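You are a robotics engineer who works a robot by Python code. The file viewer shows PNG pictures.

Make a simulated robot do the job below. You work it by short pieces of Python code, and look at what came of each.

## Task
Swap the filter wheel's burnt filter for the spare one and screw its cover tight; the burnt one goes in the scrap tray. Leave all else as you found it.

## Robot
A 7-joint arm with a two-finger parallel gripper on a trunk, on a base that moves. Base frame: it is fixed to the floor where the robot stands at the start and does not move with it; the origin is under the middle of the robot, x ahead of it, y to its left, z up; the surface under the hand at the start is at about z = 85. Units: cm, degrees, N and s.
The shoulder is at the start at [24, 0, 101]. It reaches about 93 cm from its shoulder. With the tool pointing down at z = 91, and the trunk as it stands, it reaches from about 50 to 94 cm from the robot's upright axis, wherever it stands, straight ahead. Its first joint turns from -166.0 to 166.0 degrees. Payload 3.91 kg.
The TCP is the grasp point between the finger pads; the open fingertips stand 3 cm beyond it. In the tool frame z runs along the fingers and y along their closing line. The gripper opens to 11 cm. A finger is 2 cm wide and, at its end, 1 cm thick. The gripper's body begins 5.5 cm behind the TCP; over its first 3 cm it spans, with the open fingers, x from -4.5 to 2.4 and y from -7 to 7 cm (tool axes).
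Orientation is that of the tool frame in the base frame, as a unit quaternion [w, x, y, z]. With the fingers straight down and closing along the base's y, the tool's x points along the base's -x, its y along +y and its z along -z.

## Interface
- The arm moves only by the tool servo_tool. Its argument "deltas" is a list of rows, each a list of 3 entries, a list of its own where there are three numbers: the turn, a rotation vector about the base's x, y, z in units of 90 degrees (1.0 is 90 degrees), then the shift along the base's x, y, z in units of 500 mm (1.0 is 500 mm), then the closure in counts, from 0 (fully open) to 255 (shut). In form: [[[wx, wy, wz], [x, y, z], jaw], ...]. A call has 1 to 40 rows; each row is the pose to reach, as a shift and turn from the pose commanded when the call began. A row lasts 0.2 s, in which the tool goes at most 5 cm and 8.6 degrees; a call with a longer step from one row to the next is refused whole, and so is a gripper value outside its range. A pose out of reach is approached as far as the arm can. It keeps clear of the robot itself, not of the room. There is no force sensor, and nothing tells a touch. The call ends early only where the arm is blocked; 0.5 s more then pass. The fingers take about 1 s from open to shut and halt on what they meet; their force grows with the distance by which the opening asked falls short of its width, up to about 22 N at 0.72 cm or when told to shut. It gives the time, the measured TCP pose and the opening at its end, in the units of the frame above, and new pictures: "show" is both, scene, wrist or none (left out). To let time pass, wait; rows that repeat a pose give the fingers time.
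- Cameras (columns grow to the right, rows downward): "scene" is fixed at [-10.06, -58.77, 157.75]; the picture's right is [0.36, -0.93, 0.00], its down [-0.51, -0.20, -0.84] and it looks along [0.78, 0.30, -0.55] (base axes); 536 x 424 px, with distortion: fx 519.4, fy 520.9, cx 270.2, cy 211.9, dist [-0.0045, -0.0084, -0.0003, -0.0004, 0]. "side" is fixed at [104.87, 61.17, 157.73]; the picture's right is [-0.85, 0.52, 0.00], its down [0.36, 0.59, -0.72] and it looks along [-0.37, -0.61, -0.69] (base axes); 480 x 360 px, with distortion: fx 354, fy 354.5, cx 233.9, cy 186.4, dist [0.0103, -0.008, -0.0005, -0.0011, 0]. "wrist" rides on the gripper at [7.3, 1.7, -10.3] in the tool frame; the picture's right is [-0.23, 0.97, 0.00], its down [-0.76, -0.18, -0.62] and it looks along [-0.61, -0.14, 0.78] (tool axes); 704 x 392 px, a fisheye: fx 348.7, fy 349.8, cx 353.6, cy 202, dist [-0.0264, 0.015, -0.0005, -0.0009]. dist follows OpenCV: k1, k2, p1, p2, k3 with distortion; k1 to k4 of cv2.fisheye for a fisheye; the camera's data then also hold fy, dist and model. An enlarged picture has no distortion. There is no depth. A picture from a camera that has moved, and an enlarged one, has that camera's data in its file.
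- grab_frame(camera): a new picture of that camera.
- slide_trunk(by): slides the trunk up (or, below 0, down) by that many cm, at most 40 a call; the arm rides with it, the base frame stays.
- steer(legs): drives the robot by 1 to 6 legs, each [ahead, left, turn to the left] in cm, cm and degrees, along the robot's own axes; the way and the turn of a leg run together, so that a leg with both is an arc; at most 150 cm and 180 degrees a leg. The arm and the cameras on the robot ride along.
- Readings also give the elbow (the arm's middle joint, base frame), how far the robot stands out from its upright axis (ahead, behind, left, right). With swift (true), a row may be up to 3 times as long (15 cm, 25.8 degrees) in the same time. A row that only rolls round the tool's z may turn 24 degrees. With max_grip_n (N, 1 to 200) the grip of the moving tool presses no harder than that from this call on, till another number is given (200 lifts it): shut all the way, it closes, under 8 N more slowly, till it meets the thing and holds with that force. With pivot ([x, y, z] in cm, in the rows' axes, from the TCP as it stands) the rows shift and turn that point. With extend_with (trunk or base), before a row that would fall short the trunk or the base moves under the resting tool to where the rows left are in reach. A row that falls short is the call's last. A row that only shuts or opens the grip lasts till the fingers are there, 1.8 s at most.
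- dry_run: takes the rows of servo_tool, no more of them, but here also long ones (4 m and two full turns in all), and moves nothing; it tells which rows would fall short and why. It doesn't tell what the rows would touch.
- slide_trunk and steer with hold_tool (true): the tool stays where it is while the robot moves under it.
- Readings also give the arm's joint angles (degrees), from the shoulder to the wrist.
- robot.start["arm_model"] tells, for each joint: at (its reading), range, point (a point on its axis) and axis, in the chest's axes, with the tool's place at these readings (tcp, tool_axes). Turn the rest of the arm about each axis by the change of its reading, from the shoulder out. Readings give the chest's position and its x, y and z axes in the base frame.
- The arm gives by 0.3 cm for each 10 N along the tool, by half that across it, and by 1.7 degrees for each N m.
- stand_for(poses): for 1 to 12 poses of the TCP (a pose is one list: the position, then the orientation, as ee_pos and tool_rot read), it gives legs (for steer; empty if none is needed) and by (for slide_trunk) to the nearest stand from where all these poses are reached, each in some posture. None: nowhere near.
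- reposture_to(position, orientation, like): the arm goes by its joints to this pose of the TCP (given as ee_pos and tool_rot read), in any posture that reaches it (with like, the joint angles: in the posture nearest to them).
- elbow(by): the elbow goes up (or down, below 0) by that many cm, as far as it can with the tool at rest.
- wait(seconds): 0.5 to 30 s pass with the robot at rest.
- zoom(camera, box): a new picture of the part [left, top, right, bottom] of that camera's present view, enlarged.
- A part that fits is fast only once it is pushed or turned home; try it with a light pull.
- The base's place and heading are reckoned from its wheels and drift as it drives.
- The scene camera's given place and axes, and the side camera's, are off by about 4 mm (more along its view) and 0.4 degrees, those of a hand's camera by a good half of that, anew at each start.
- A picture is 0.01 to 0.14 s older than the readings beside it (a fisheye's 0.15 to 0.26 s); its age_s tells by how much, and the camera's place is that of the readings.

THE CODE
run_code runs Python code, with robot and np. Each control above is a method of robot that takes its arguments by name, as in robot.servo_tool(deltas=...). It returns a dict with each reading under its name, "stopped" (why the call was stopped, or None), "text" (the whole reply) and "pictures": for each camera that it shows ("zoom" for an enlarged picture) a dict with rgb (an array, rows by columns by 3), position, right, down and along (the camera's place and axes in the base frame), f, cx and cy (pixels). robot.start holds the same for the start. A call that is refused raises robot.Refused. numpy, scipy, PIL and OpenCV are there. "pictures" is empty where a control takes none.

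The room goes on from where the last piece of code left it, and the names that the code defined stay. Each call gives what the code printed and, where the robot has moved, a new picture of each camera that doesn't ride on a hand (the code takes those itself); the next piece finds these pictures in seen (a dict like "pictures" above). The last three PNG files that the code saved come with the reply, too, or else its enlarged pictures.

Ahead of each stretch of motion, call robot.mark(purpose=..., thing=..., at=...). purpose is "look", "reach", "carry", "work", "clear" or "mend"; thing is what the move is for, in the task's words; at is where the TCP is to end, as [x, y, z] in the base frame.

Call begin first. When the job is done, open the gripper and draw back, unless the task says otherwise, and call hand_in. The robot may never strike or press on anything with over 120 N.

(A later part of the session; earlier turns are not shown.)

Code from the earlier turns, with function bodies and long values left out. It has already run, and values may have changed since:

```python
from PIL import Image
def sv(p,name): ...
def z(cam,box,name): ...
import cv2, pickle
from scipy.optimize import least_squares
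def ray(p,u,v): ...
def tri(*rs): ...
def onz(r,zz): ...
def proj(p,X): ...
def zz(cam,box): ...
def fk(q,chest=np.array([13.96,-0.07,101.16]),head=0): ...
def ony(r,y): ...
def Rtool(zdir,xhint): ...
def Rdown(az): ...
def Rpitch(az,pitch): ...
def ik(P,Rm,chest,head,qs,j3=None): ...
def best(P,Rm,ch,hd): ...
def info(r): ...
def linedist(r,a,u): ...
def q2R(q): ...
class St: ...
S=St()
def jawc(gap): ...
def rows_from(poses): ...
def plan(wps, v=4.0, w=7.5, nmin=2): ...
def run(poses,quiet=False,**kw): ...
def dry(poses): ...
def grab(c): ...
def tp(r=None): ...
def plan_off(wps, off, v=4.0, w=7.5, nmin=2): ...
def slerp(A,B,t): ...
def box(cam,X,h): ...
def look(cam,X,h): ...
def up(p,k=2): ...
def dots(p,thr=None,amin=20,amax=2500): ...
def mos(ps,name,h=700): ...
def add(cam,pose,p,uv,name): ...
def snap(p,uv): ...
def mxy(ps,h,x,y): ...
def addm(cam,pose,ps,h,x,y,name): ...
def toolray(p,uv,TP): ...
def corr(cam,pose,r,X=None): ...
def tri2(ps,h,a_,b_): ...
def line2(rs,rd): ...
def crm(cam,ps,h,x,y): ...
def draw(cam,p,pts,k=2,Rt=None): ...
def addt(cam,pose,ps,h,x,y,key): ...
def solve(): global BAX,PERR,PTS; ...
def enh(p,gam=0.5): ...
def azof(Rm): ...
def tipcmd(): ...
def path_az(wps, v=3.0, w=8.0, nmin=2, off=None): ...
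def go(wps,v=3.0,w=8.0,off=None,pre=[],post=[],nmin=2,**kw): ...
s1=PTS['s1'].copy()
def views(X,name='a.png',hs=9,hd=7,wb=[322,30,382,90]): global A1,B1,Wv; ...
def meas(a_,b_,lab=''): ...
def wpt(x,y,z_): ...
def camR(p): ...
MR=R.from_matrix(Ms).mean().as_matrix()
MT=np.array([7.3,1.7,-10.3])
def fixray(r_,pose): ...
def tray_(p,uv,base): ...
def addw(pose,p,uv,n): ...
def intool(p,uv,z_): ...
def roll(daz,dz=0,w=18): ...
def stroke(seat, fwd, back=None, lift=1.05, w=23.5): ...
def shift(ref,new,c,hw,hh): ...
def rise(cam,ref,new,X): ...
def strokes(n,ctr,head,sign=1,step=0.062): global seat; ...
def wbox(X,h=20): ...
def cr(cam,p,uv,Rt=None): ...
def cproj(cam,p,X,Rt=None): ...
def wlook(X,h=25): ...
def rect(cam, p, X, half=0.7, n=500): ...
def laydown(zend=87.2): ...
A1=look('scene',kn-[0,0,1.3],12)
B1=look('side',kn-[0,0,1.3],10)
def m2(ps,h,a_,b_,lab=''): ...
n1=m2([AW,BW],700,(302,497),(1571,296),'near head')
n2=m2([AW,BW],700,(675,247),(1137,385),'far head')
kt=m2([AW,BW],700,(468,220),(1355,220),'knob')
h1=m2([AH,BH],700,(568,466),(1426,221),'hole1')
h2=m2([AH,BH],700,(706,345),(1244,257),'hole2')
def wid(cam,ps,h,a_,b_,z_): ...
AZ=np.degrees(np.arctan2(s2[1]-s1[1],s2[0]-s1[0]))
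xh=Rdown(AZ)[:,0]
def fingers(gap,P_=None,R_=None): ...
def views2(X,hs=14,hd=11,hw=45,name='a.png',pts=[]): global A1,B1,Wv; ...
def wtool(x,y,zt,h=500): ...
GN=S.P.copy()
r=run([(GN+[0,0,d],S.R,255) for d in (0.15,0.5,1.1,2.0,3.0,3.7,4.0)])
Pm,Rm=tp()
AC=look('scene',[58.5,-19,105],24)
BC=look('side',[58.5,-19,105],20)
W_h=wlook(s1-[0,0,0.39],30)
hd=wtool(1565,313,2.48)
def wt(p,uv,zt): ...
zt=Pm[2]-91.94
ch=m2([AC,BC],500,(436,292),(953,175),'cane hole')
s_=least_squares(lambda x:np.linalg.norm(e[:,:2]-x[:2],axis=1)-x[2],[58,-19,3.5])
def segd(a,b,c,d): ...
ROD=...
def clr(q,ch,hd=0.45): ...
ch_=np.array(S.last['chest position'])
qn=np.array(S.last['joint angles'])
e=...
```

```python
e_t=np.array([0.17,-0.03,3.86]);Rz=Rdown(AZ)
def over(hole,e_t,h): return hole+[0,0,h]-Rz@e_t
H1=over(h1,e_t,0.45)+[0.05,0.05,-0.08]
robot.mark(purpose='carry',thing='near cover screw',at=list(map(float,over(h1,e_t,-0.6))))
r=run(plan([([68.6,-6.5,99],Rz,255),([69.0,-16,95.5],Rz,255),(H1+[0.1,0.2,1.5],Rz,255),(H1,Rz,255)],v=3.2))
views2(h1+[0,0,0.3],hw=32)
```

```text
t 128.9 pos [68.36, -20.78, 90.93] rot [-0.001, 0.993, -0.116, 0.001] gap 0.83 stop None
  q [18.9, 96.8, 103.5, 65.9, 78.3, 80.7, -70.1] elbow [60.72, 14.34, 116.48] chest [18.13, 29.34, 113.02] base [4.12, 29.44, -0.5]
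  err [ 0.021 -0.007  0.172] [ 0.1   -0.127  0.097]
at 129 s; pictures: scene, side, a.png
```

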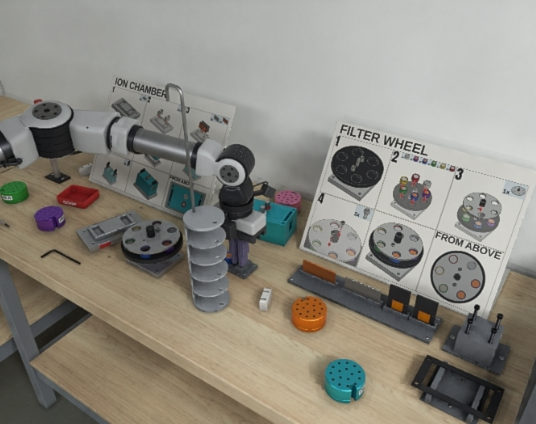

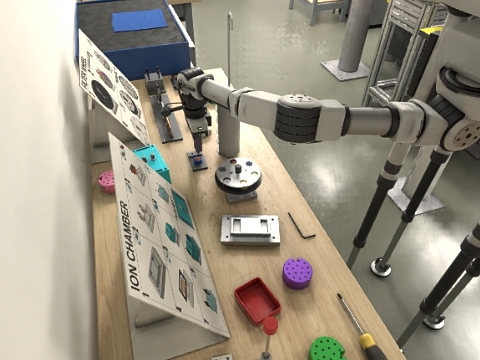

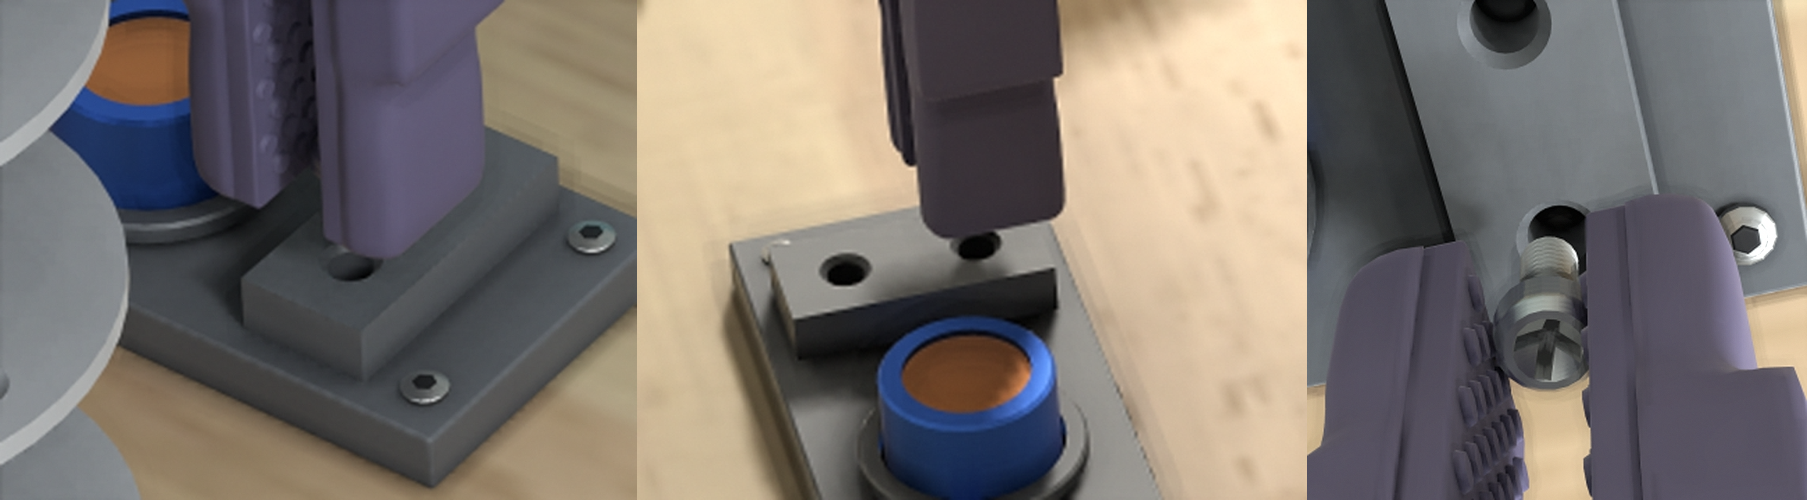

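```python
zt=tp()[0][2]-h1[2]
a_=wtool(1558,245,zt);b_=wtool(1504,23,zt);print(a_,b_,np.linalg.norm(a_-b_))
print('end',wtool(1549,237,3.86))
Pm,Rm=tp()
def circ(c,r_,n=24): return [np.array(c)+r_*np.array([np.cos(t),np.sin(t),0]) for t in np.linspace(0,2*np.pi,n,endpoint=False)]
def drawd(cam,p,pts,k=1,col=(0,255,0)):
    im=up(p,k).copy()
    for X in pts:
        c=(cproj(cam,p,X)+0.5)*k-0.5;cv2.circle(im,(int(round(c[0])),int(round(c[1]))),1,col,-1)
    return im
Image.fromarray(drawd('w',Wv,[Pm+Rm@x for x in circ(a_,0.37)+circ(b_,0.37)+circ(e_t,0.245)],2)).save('a.png')
```

```text
[0.071 0.024 4.402] [2.101 0.059 4.402] 2.0299050531803067
end [0.43  0.033 3.86 ]
at 129 s; pictures: a.png
```

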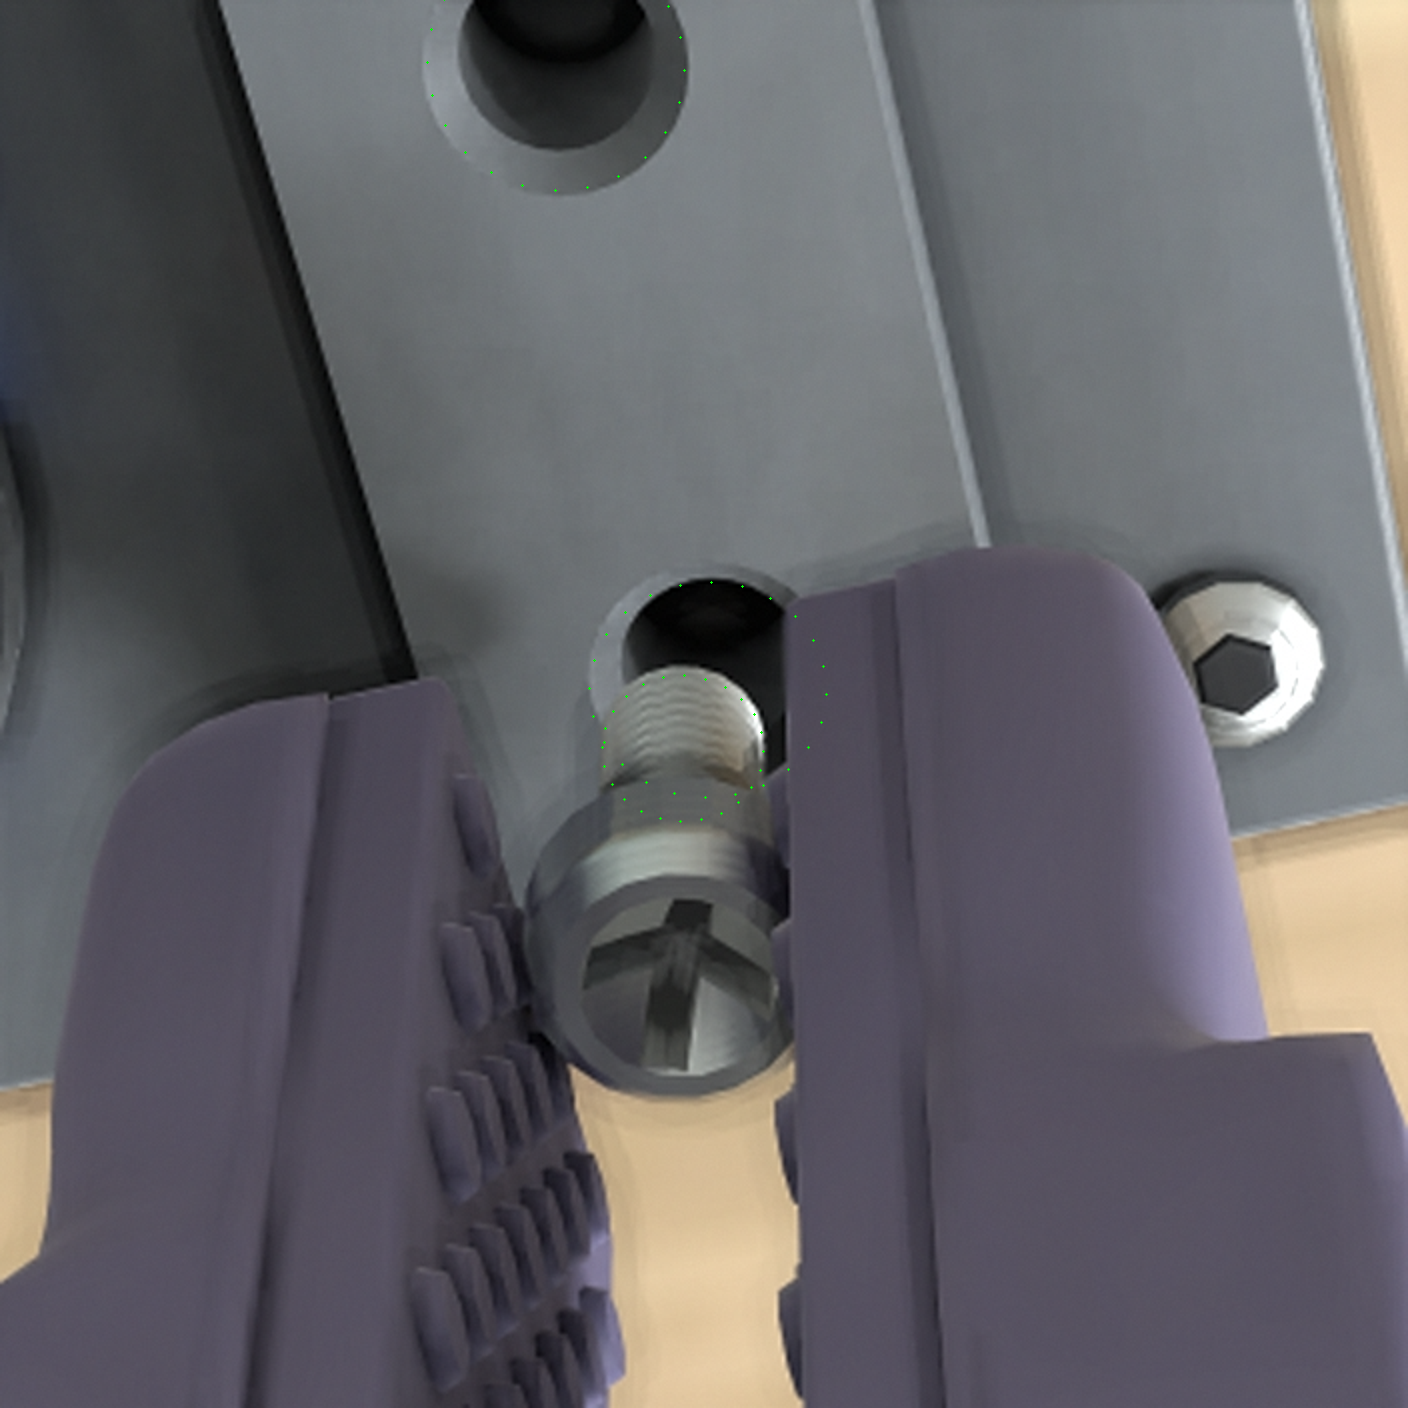

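```python
d=Rz@np.array([-0.08,0.05,0]);P0=S.P.copy()
r=run([(P0+d+[0,0,-z_],Rz,255) for z_ in (0.1,0.35,0.6,0.85,1.05,1.17)])
views2(h1+[0,0,0.3],hw=32)
```

```text
t 130.1 pos [68.29, -20.93, 89.75] rot [-0.001, 0.993, -0.116, 0.001] gap 0.83 stop None
  q [19.2, 95.9, 104.0, 65.4, 78.8, 79.9, -70.1] elbow [60.86, 14.17, 115.93] chest [18.13, 29.35, 113.03] base [4.12, 29.44, -0.5]
  err [ 0.04  -0.127  0.162] [ 0.1   -0.127  0.097]
at 130 s; pictures: scene, side, a.png
```

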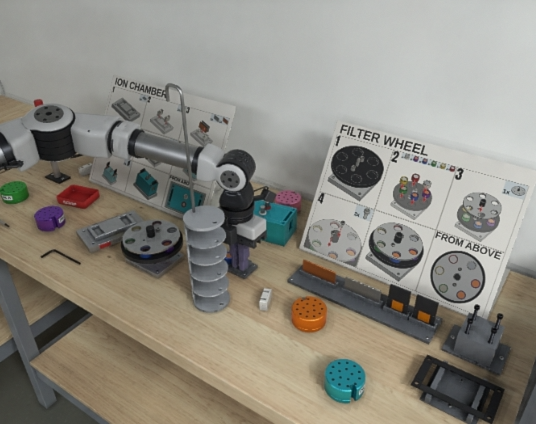

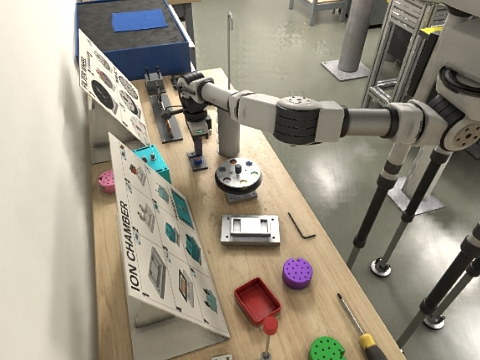

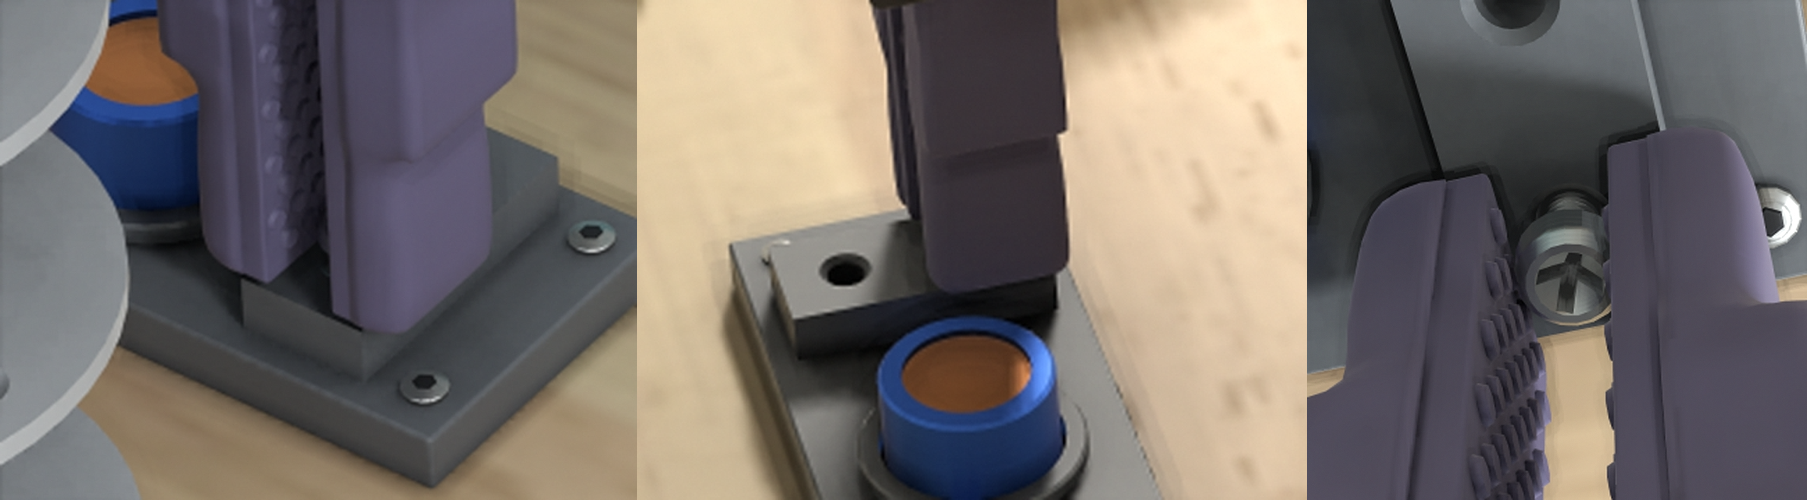

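```python
PK1=S.P.copy()
robot.mark(purpose='clear',thing='near cover screw',at=list(map(float,PK1+[0,0,2])))
r=run([(PK1,Rz,jawc(1.8))])
G2_=n2+0.22*xh+np.array([0.1,0.08,0]);G2_[2]=95.0
robot.mark(purpose='reach',thing='far cover screw',at=list(map(float,G2_)))
r=run(plan([(PK1+[0.1,0.1,2.2],Rz,jawc(1.8)),([69.0,-16,95.5],Rz,jawc(2.0)),([68.5,-5.5,98.3],Rz,jawc(2.0)),(G2_+[0.1,-0.1,2.6],Rz,jawc(2.0)),(G2_+[0,0,1.2],Rz,jawc(2.0))],v=3.4))
views2(n2+[0,0,0.3],pts=fingers(2.0)+[n2])
AH=look('scene',[69.5,-21,86.7],8);BH=look('side',[69.5,-21,86.7],6);mos([AH,BH],'b.png',500)
```

```text
t 131.1 pos [68.26, -20.86, 89.68] rot [-0.001, 0.993, -0.116, 0.001] gap 1.84 stop None
  q [19.2, 95.8, 104.1, 65.5, 78.9, 79.8, -70.1] elbow [60.86, 14.17, 115.93] chest [18.14, 29.34, 113.02] base [4.12, 29.44, -0.5]
  err [ 0.01  -0.057  0.092] [ 0.1   -0.127  0.097]
t 133.5 pos [67.89, -1.83, 96.33] rot [-0.001, 0.993, -0.115, -0.001] gap 1.94 stop None
  q [-13.2, 105.2, 97.1, 102.3, 76.3, 80.1, -74.2] elbow [62.52, 33.58, 122.24] chest [17.97, 29.42, 113.19] base [4.13, 29.44, -0.5]
  err [ 0.077 -0.032  0.13 ] [0.127 0.1   0.211]
at 133 s; pictures: scene, side, a.png, b.png
```

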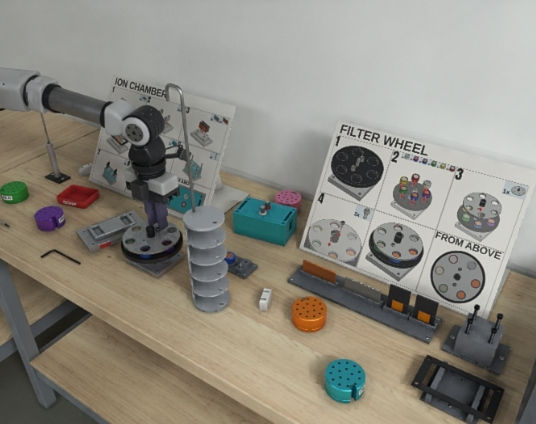

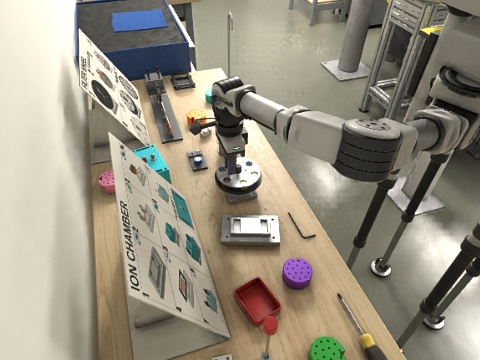

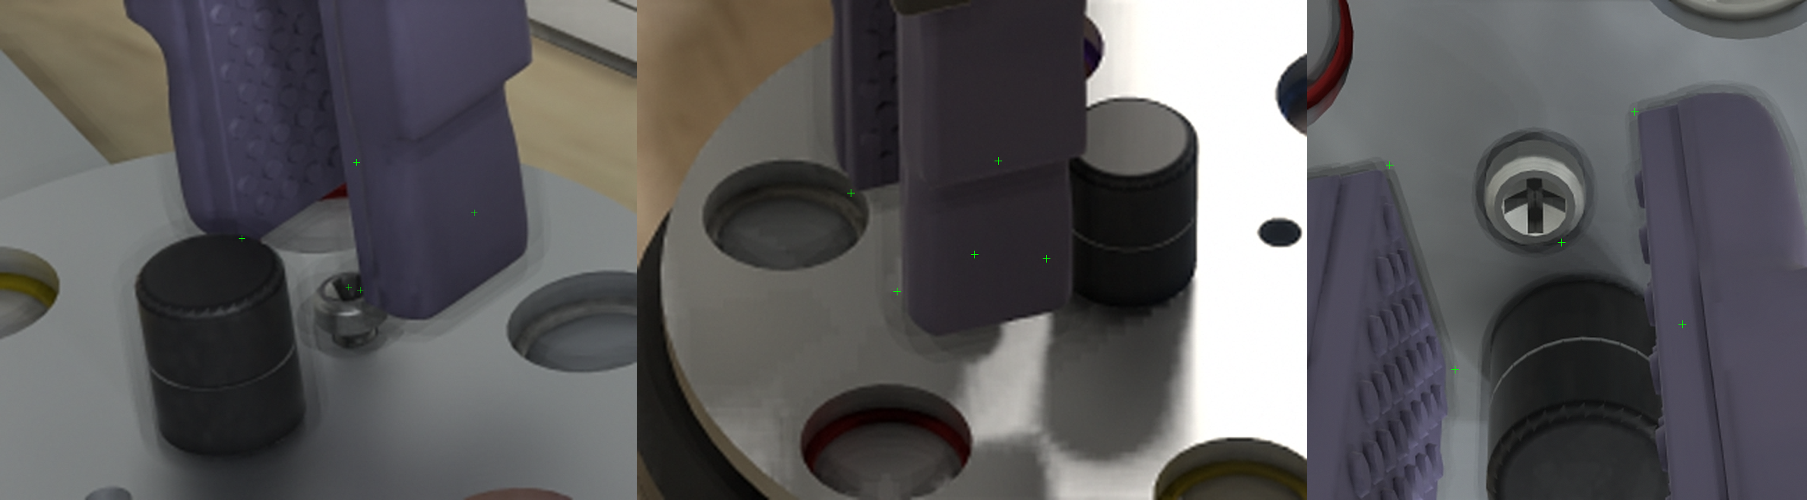

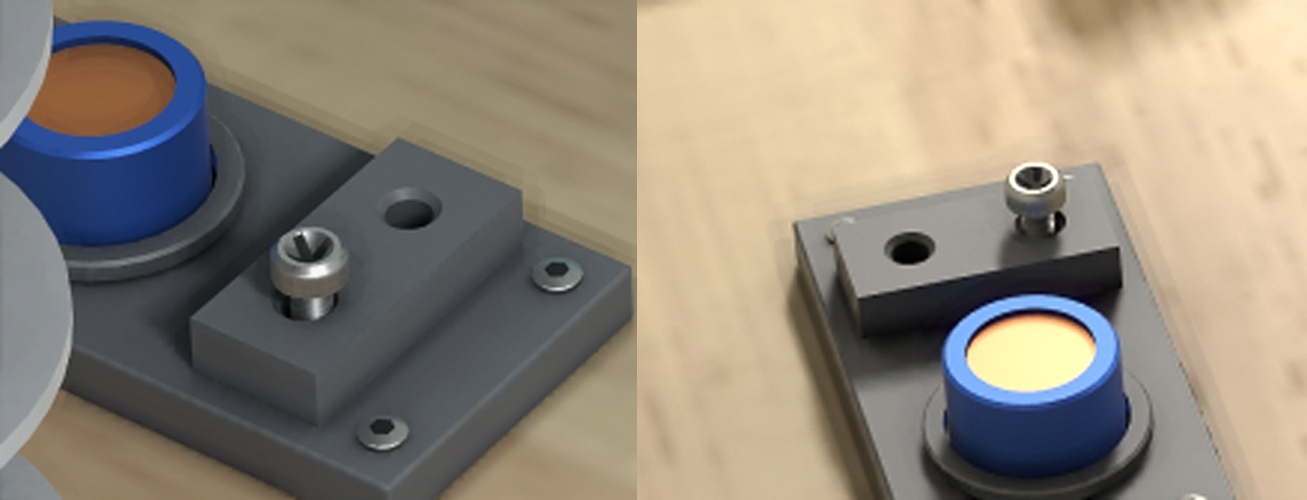

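```python
print('before',wtool(1535,210,tp()[0][2]-n2[2]))
W_old=Wv
r=robot.wait(seconds=0.5);S.last=r;info(r)
views2(n2+[0,0,0.3],pts=fingers(2.0)+[n2])
pk1=m2([AH,BH],500,(306,246),(1033,179),'parked head')
```

```text
before [-0.018 -0.051  3.676]
t 134.0 pos [67.87, -1.85, 96.37] rot [-0.001, 0.993, -0.115, -0.001] gap 1.94 stop None
  q [-13.1, 105.2, 97.0, 102.3, 76.3, 80.2, -74.2] elbow [62.79, 33.26, 122.27] chest [17.95, 29.42, 113.19] base [4.12, 29.44, -0.5]
parked head [ 68.48  -20.87   87.316] [0.03, 0.03]
at 134 s; pictures: scene, side, a.png
```

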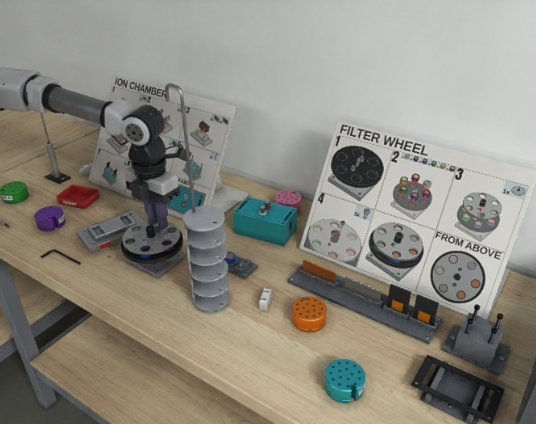

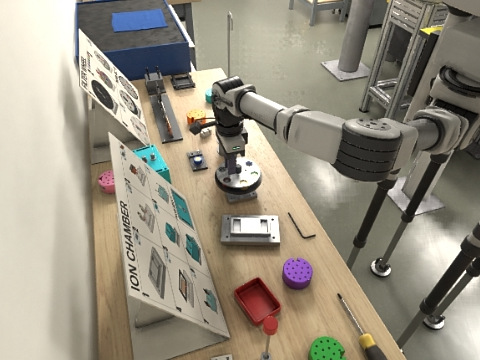

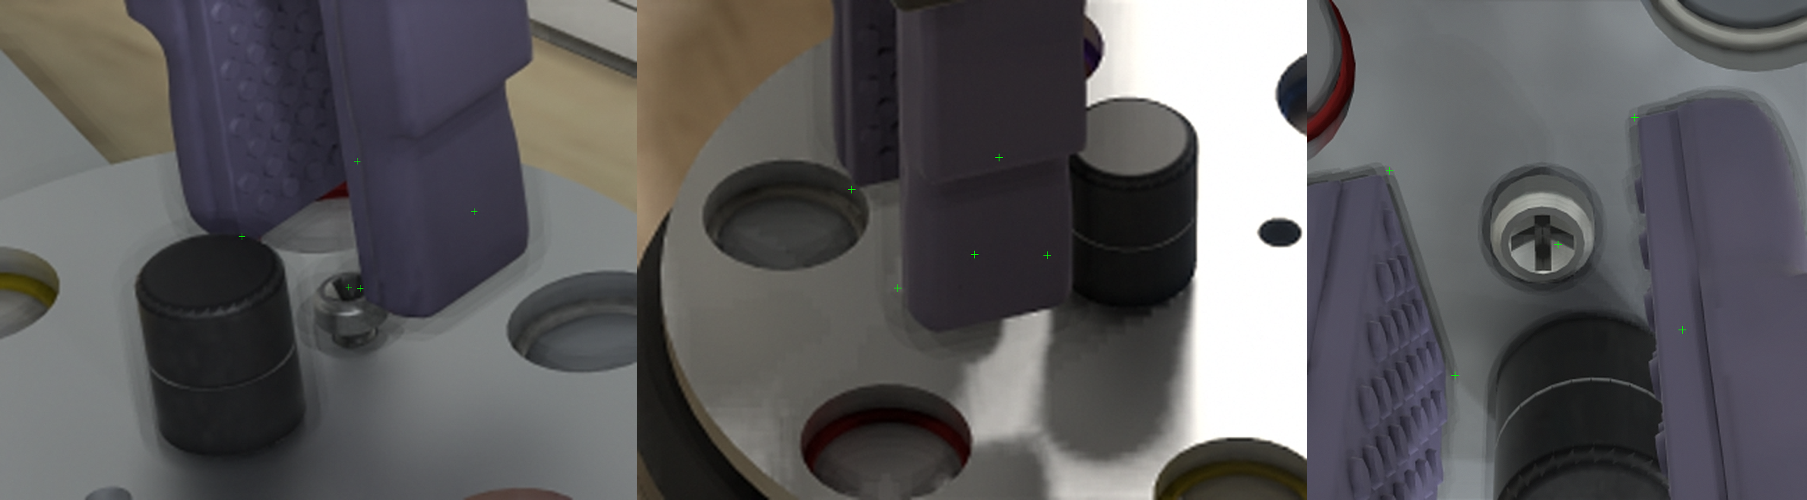

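```python
st=wtool(1543,244,tp()[0][2]-n2[2]);print('screw in tool',st)
d=S.R@np.array([st[0]+0.22,st[1]+0.02,0])
G=S.P+d;G[2]=95.0;print(G)
r=run([(S.P+d*0.8+[0,0,-0.3],S.R,jawc(1.9)),(G+[0,0,0.35],S.R,jawc(1.7)),(G,S.R,jawc(1.6)),(G,S.R,255)],max_grip_n=10)
GF=S.P.copy();zt_head=tp()[0][2]-n2[2];print(zt_head)
views2(n2+[0,0,0.1],name='b.png',pts=[n2])
if 0.7<r['finger_gap']<1.0:
    robot.mark(purpose='carry',thing='far cover screw',at=[70.6,-21.35,89.8])
    H2=over(h2,np.array([-0.2,-0.03,3.86]),0.45)+[-0.03,0.02,-0.12]
    pl=[(GF+[0,0,d_],Rz,255) for d_ in (0.15,0.5,1.1)];S_P=S.P.copy();S.P=GF+[0,0,1.1]
    pl+=plan([(GF+[0.2,-0.2,3.0],Rz,255),([69.2,-7,98],Rz,255),([70.3,-17,95],Rz,255),(H2+[0,0.2,1.5],Rz,255),(H2,Rz,255)],v=3.2);S.P=S_P
    r=run(pl+[pl[-1]])
    views2(h2+[0,0,0.3],hw=32)
```

```text
screw in tool [-0.324 -0.054  3.716]
[67.72  -1.742 95.   ]
t 135.9 pos [67.61, -1.81, 95.01] rot [-0.001, 0.993, -0.115, -0.001] gap 0.82 stop None
  q [-13.0, 104.4, 98.1, 102.7, 77.4, 79.1, -74.6] elbow [63.21, 33.5, 121.74] chest [17.95, 29.42, 113.19] base [4.12, 29.44, -0.5]
  err [-0.11  -0.068  0.01 ] [0.127 0.1   0.211]
2.3560963687512384
t 139.0 pos [70.63, -21.32, 91.01] rot [-0.001, 0.993, -0.115, -0.001] gap 0.8 stop None
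  q [21.0, 95.5, 103.1, 58.8, 78.3, 81.9, -65.4] elbow [60.48, 13.02, 115.84] chest [17.95, 29.43, 113.19] base [4.12, 29.44, -0.5]
  err [0.076 0.034 0.29 ] [0.127 0.1   0.211]
at 139 s; pictures: scene, side, b.png, a.png
```

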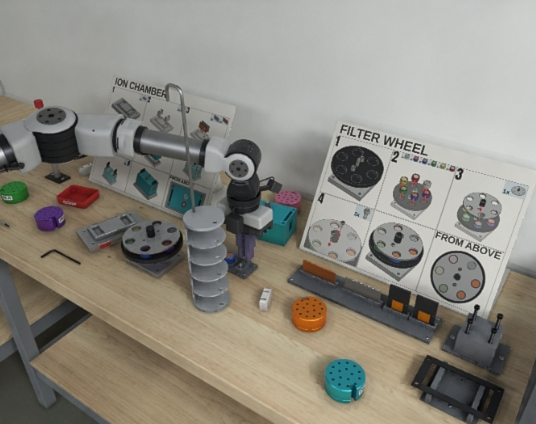

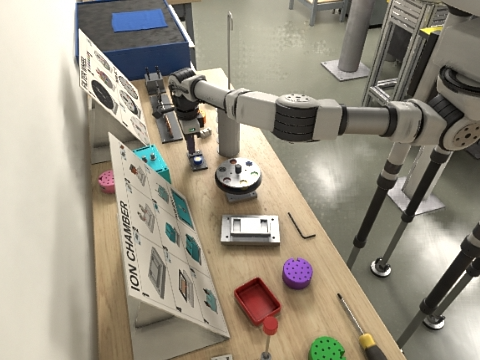

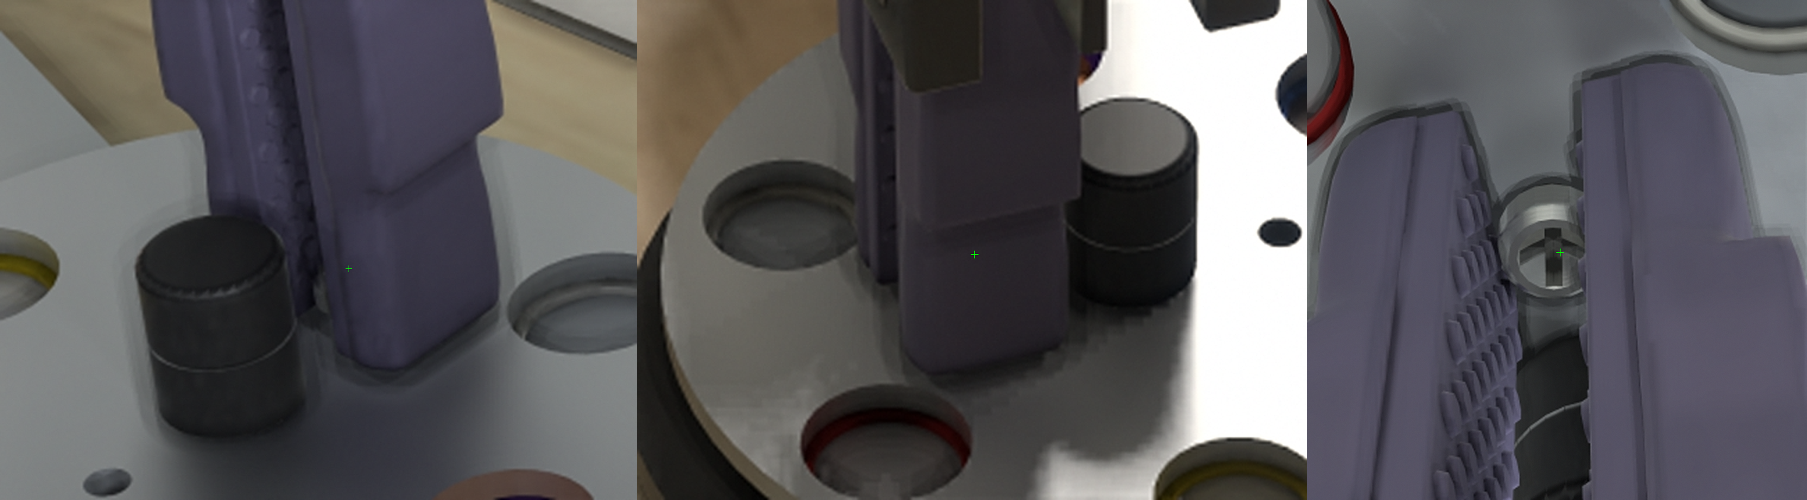

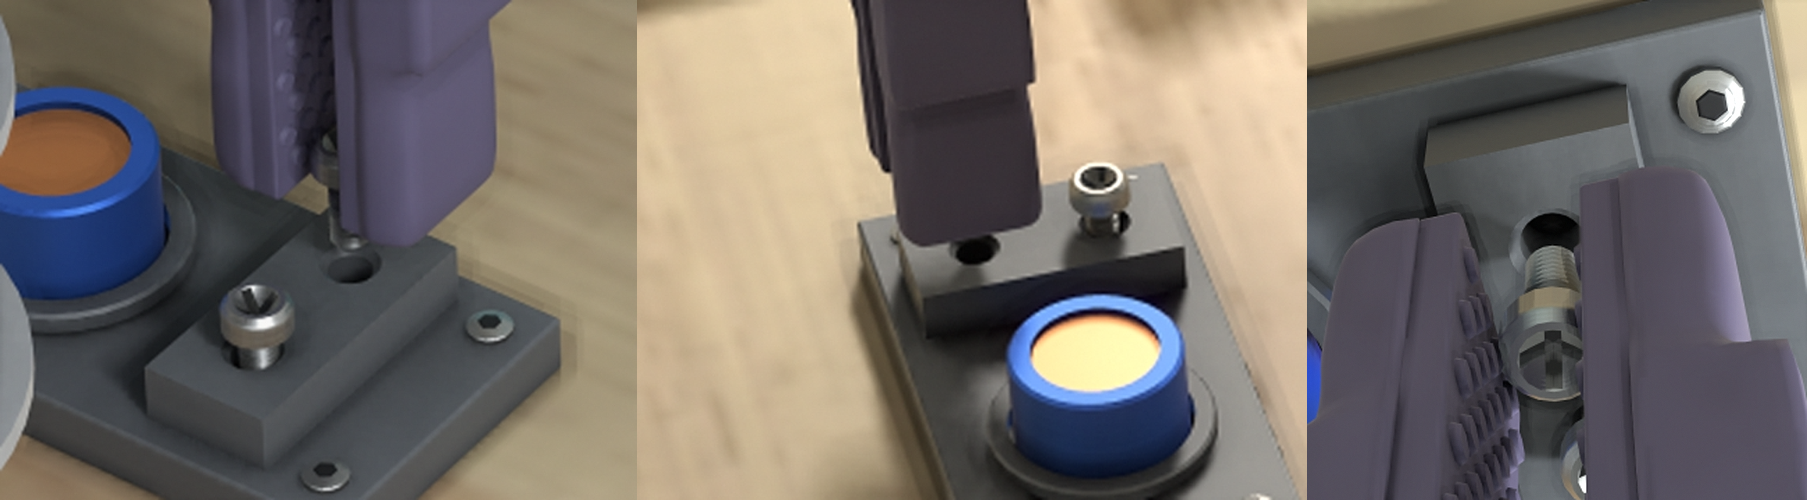

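```python
def center_from_edge(x,y,zt,rad):
    e=wtool(x,y,zt);c=MT[:2]+BAX[:2]-e[:2];c/=np.linalg.norm(c);return e-np.array([c[0],c[1],0])*rad
hc=center_from_edge(1553,209,4.38,0.37);ec=center_from_edge(1553,246,3.83,0.245);print(hc,ec,wtool(1553,366,2.45))
Pm,Rm=tp()
Image.fromarray(drawd('w',Wv,[Pm+Rm@x for x in circ(hc,0.37)+circ(ec,0.245)],2)[300:1100,300:1100]).save('a.png')
```

```text
[-0.201 -0.04   4.38 ] [-0.146 -0.025  3.83 ] [-0.246 -0.044  2.45 ]
at 139 s; pictures: a.png
```

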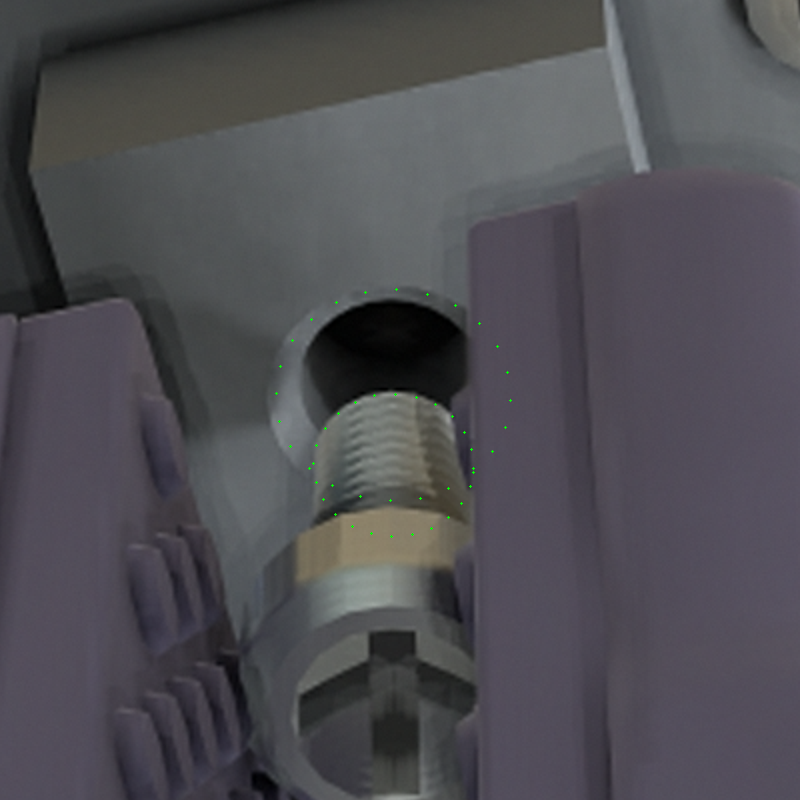

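```python
d=Rz@np.array([-0.05,-0.03,0]);P0=S.P.copy()
r=run([(P0+d+[0,0,-z_],Rz,255) for z_ in (0.1,0.35,0.6,0.85,1.0,1.08,1.08)])
views2(h2+[0,0,0.3],hw=32)
AW=look('scene',[62,1,89],45);BW=look('side',[62,1,89],36);mos([AW,BW],'b.png',700)
```

```text
t 140.5 pos [70.46, -21.41, 89.77] rot [-0.001, 0.993, -0.115, -0.001] gap 0.8 stop None
  q [21.1, 94.7, 103.6, 58.7, 78.7, 81.0, -65.5] elbow [60.12, 12.94, 114.93] chest [17.95, 29.43, 113.19] base [4.12, 29.44, -0.5]
  err [-0.052 -0.097  0.13 ] [0.127 0.1   0.211]
at 141 s; pictures: scene, side, a.png, b.png
```

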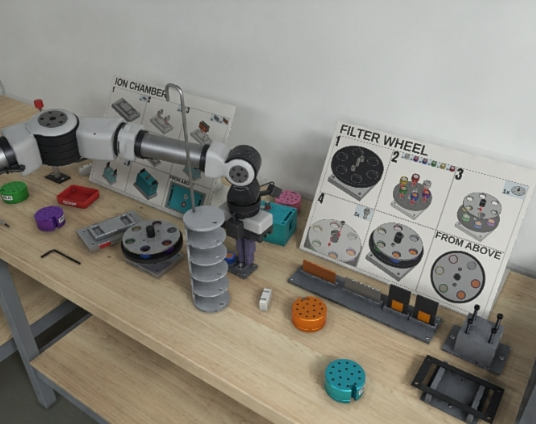

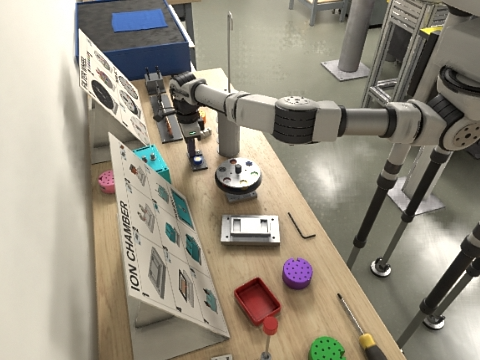

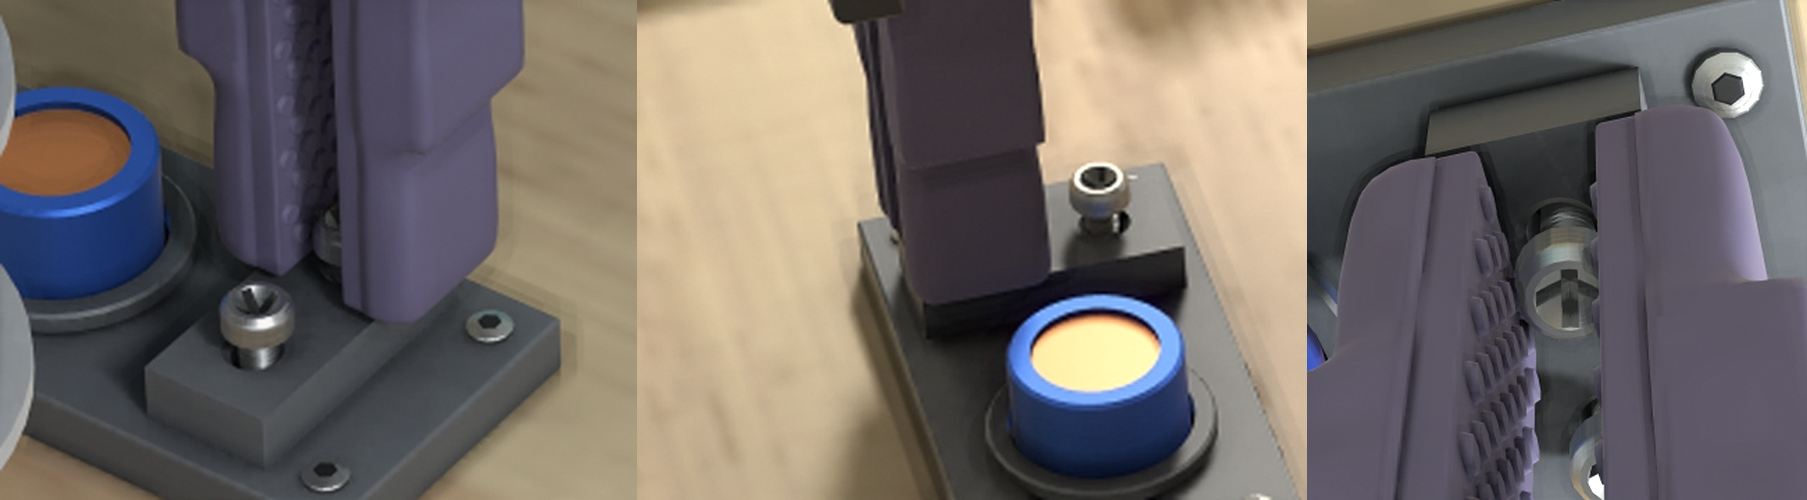

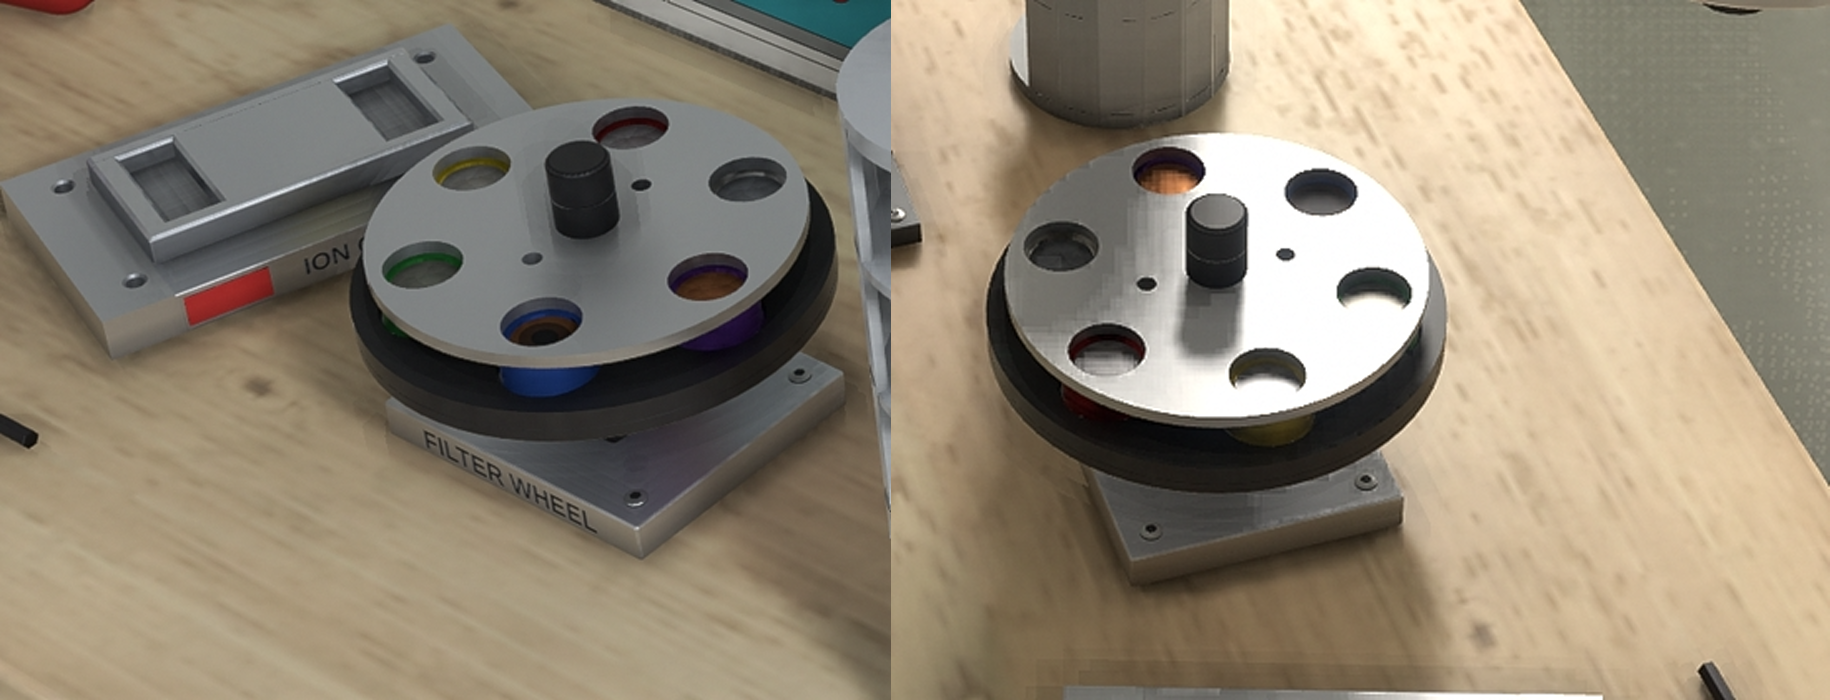

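```python
ps=[AW,BW];T=84.75
C0=np.array([65.467,-1.33,0])
def rad(cam,xy,z_): return np.linalg.norm((onz(crm(cam,ps,700,*xy),z_)-C0)[:2])
print('cover r',rad('d',(1005,280),91.94),rad('d',(1429,280),91.94),'disc r',rad('d',(987,318),90.2),rad('d',(1447,318),90.2))
E=[onz(crm('d',ps,700,*xy),T) for xy in[(1520,3),(1829,484)]];print('edge',E)
print('base corner',m2(ps,700,(388,398),(1402,497)),onz(crm('s',ps,700,641,558),T))
ch1=m2(ps,700,(532,258),(1285,254),'cover hole near');ch2=m2(ps,700,(641,185),(1147,284),'cover hole far')
wb=m2(ps,700,(541,322),(1321,191),'blue window')
COV0=dict(S=look('scene',[65.47,-1.33,92],24),D=look('side',[65.47,-1.33,92],21))
PK2=S.P.copy()
robot.mark(purpose='clear',thing='far cover screw',at=list(map(float,PK2+[0,0,2])))
r=run([(PK2,Rz,jawc(1.8))])
GK=np.array([65.467+0.08,-1.33+0.12,95.4])
robot.mark(purpose='reach',thing='cover (by its knob)',at=list(map(float,GK)))
pl=plan([(PK2+[0,0.1,2.2],Rz,jawc(1.8)),([69.6,-16,95.5],Rz,jawc(2.6)),([67.8,-5.5,98.6],Rz,jawc(3.4)),(GK+[0.15,-0.2,2.8],Rz,jawc(3.4)),(GK+[0,0,0.6],Rz,jawc(3.2))],v=3.4)
r=run(pl+[pl[-1]])
views2(kt-[0,0,0.8],pts=fingers(3.2)+[kt],hw=55)
```

```text
cover r 6.082964182415778 6.096718238943696 disc r 6.664241750770239 6.700755171524562
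edge [array([ 44.981, -14.36 ,  84.75 ]), array([50.69 ,  9.585, 84.75 ])]
 [62.694  4.474 86.141] [0.03, 0.03]
base corner [62.694  4.474 86.141] [60.527 -4.945 84.75 ]
cover hole near [63.443 -0.809 91.936] [0.02, 0.02]
cover hole far [67.505 -1.791 91.928] [0.02, 0.02]
blue window [61.033 -2.613 91.929] [0.02, 0.02]
t 141.3 pos [70.45, -21.42, 89.77] rot [-0.001, 0.993, -0.115, -0.001] gap 1.82 stop None
  q [21.1, 94.7, 103.6, 58.8, 78.7, 81.0, -65.5] elbow [60.12, 12.94, 114.93] chest [17.95, 29.42, 113.19] base [4.12, 29.44, -0.5]
  err [-0.062 -0.107  0.13 ] [0.127 0.1   0.211]
t 144.1 pos [65.41, -1.17, 96.02] rot [-0.001, 0.993, -0.115, 0.0] gap 3.17 stop None
  q [-14.3, 106.3, 97.2, 107.2, 76.2, 78.7, -77.5] elbow [62.46, 34.19, 122.7] chest [17.95, 29.42, 113.19] base [4.12, 29.44, -0.5]
  err [-0.137  0.04   0.02 ] [ 0.114 -0.013  0.211]
at 144 s; pictures: scene, side, a.png
```

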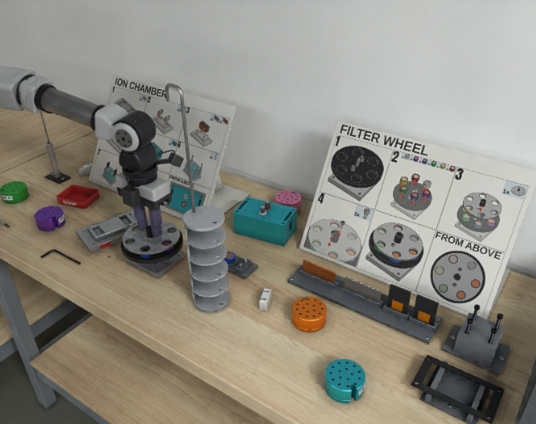

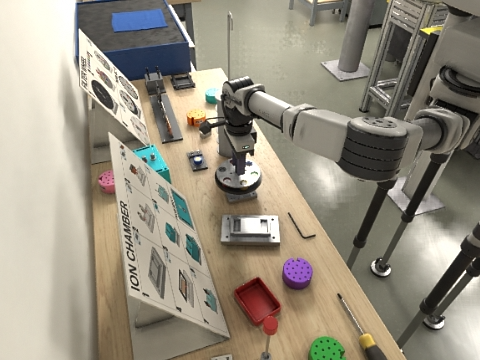

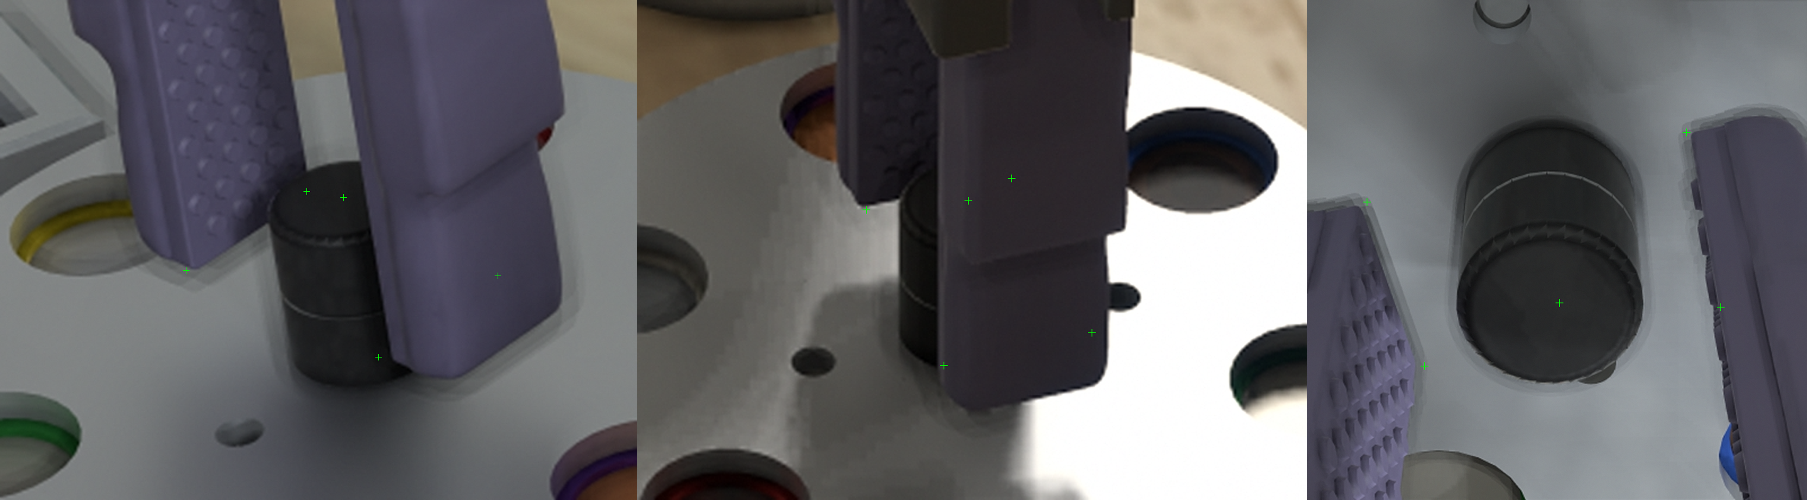

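```python
st=wtool(1550,311,tp()[0][2]-kt[2]+0.05);print('knob in tool',st)
d=Rz@np.array([st[0],st[1]+0.03,0]);G=S.P+d;G[2]=95.3
r=run([(S.P+d*0.7+[0,0,-0.35],Rz,jawc(2.9)),(G,Rz,jawc(2.6)),(G,Rz,255)],max_grip_n=200)
GK=S.P.copy();GKm=tp()[0].copy()
WK0=grab('wrist');WK0z=wlook(ch2,45)
robot.mark(purpose='carry',thing='cover',at=[55,6.8,88.4])
r=run([(GK+[0,0,z_],Rz,255) for z_ in (0.1,0.35,0.8,1.4,2.1,2.8,3.3,3.5)])
AW=look('scene',[65.4,-1.3,92.5],30);BW=look('side',[65.4,-1.3,92.5],26);mos([AW,BW],'a.png',700)
mos([WK0,grab('wrist')],'b.png',392)
```

```text
knob in tool [-0.011  0.022  1.941]
t 145.6 pos [65.54, -1.24, 95.47] rot [-0.002, 0.993, -0.115, -0.001] gap 1.75 stop None
  q [-14.2, 105.9, 97.8, 107.2, 76.8, 78.2, -77.6] elbow [62.78, 34.07, 122.43] chest [17.95, 29.42, 113.19] base [4.12, 29.44, -0.5]
  err [0.016 0.018 0.17 ] [0.241 0.087 0.211]
t 147.6 pos [65.52, -1.28, 98.87] rot [-0.002, 0.993, -0.115, -0.001] gap 1.73 stop None
  q [-14.7, 107.7, 94.0, 106.2, 73.9, 81.6, -76.7] elbow [62.06, 34.56, 123.83] chest [17.96, 29.42, 113.16] base [4.12, 29.44, -0.5]
  err [-0.004 -0.022  0.07 ] [0.241 0.087 0.211]
at 148 s; pictures: scene, side, a.png, b.png
```

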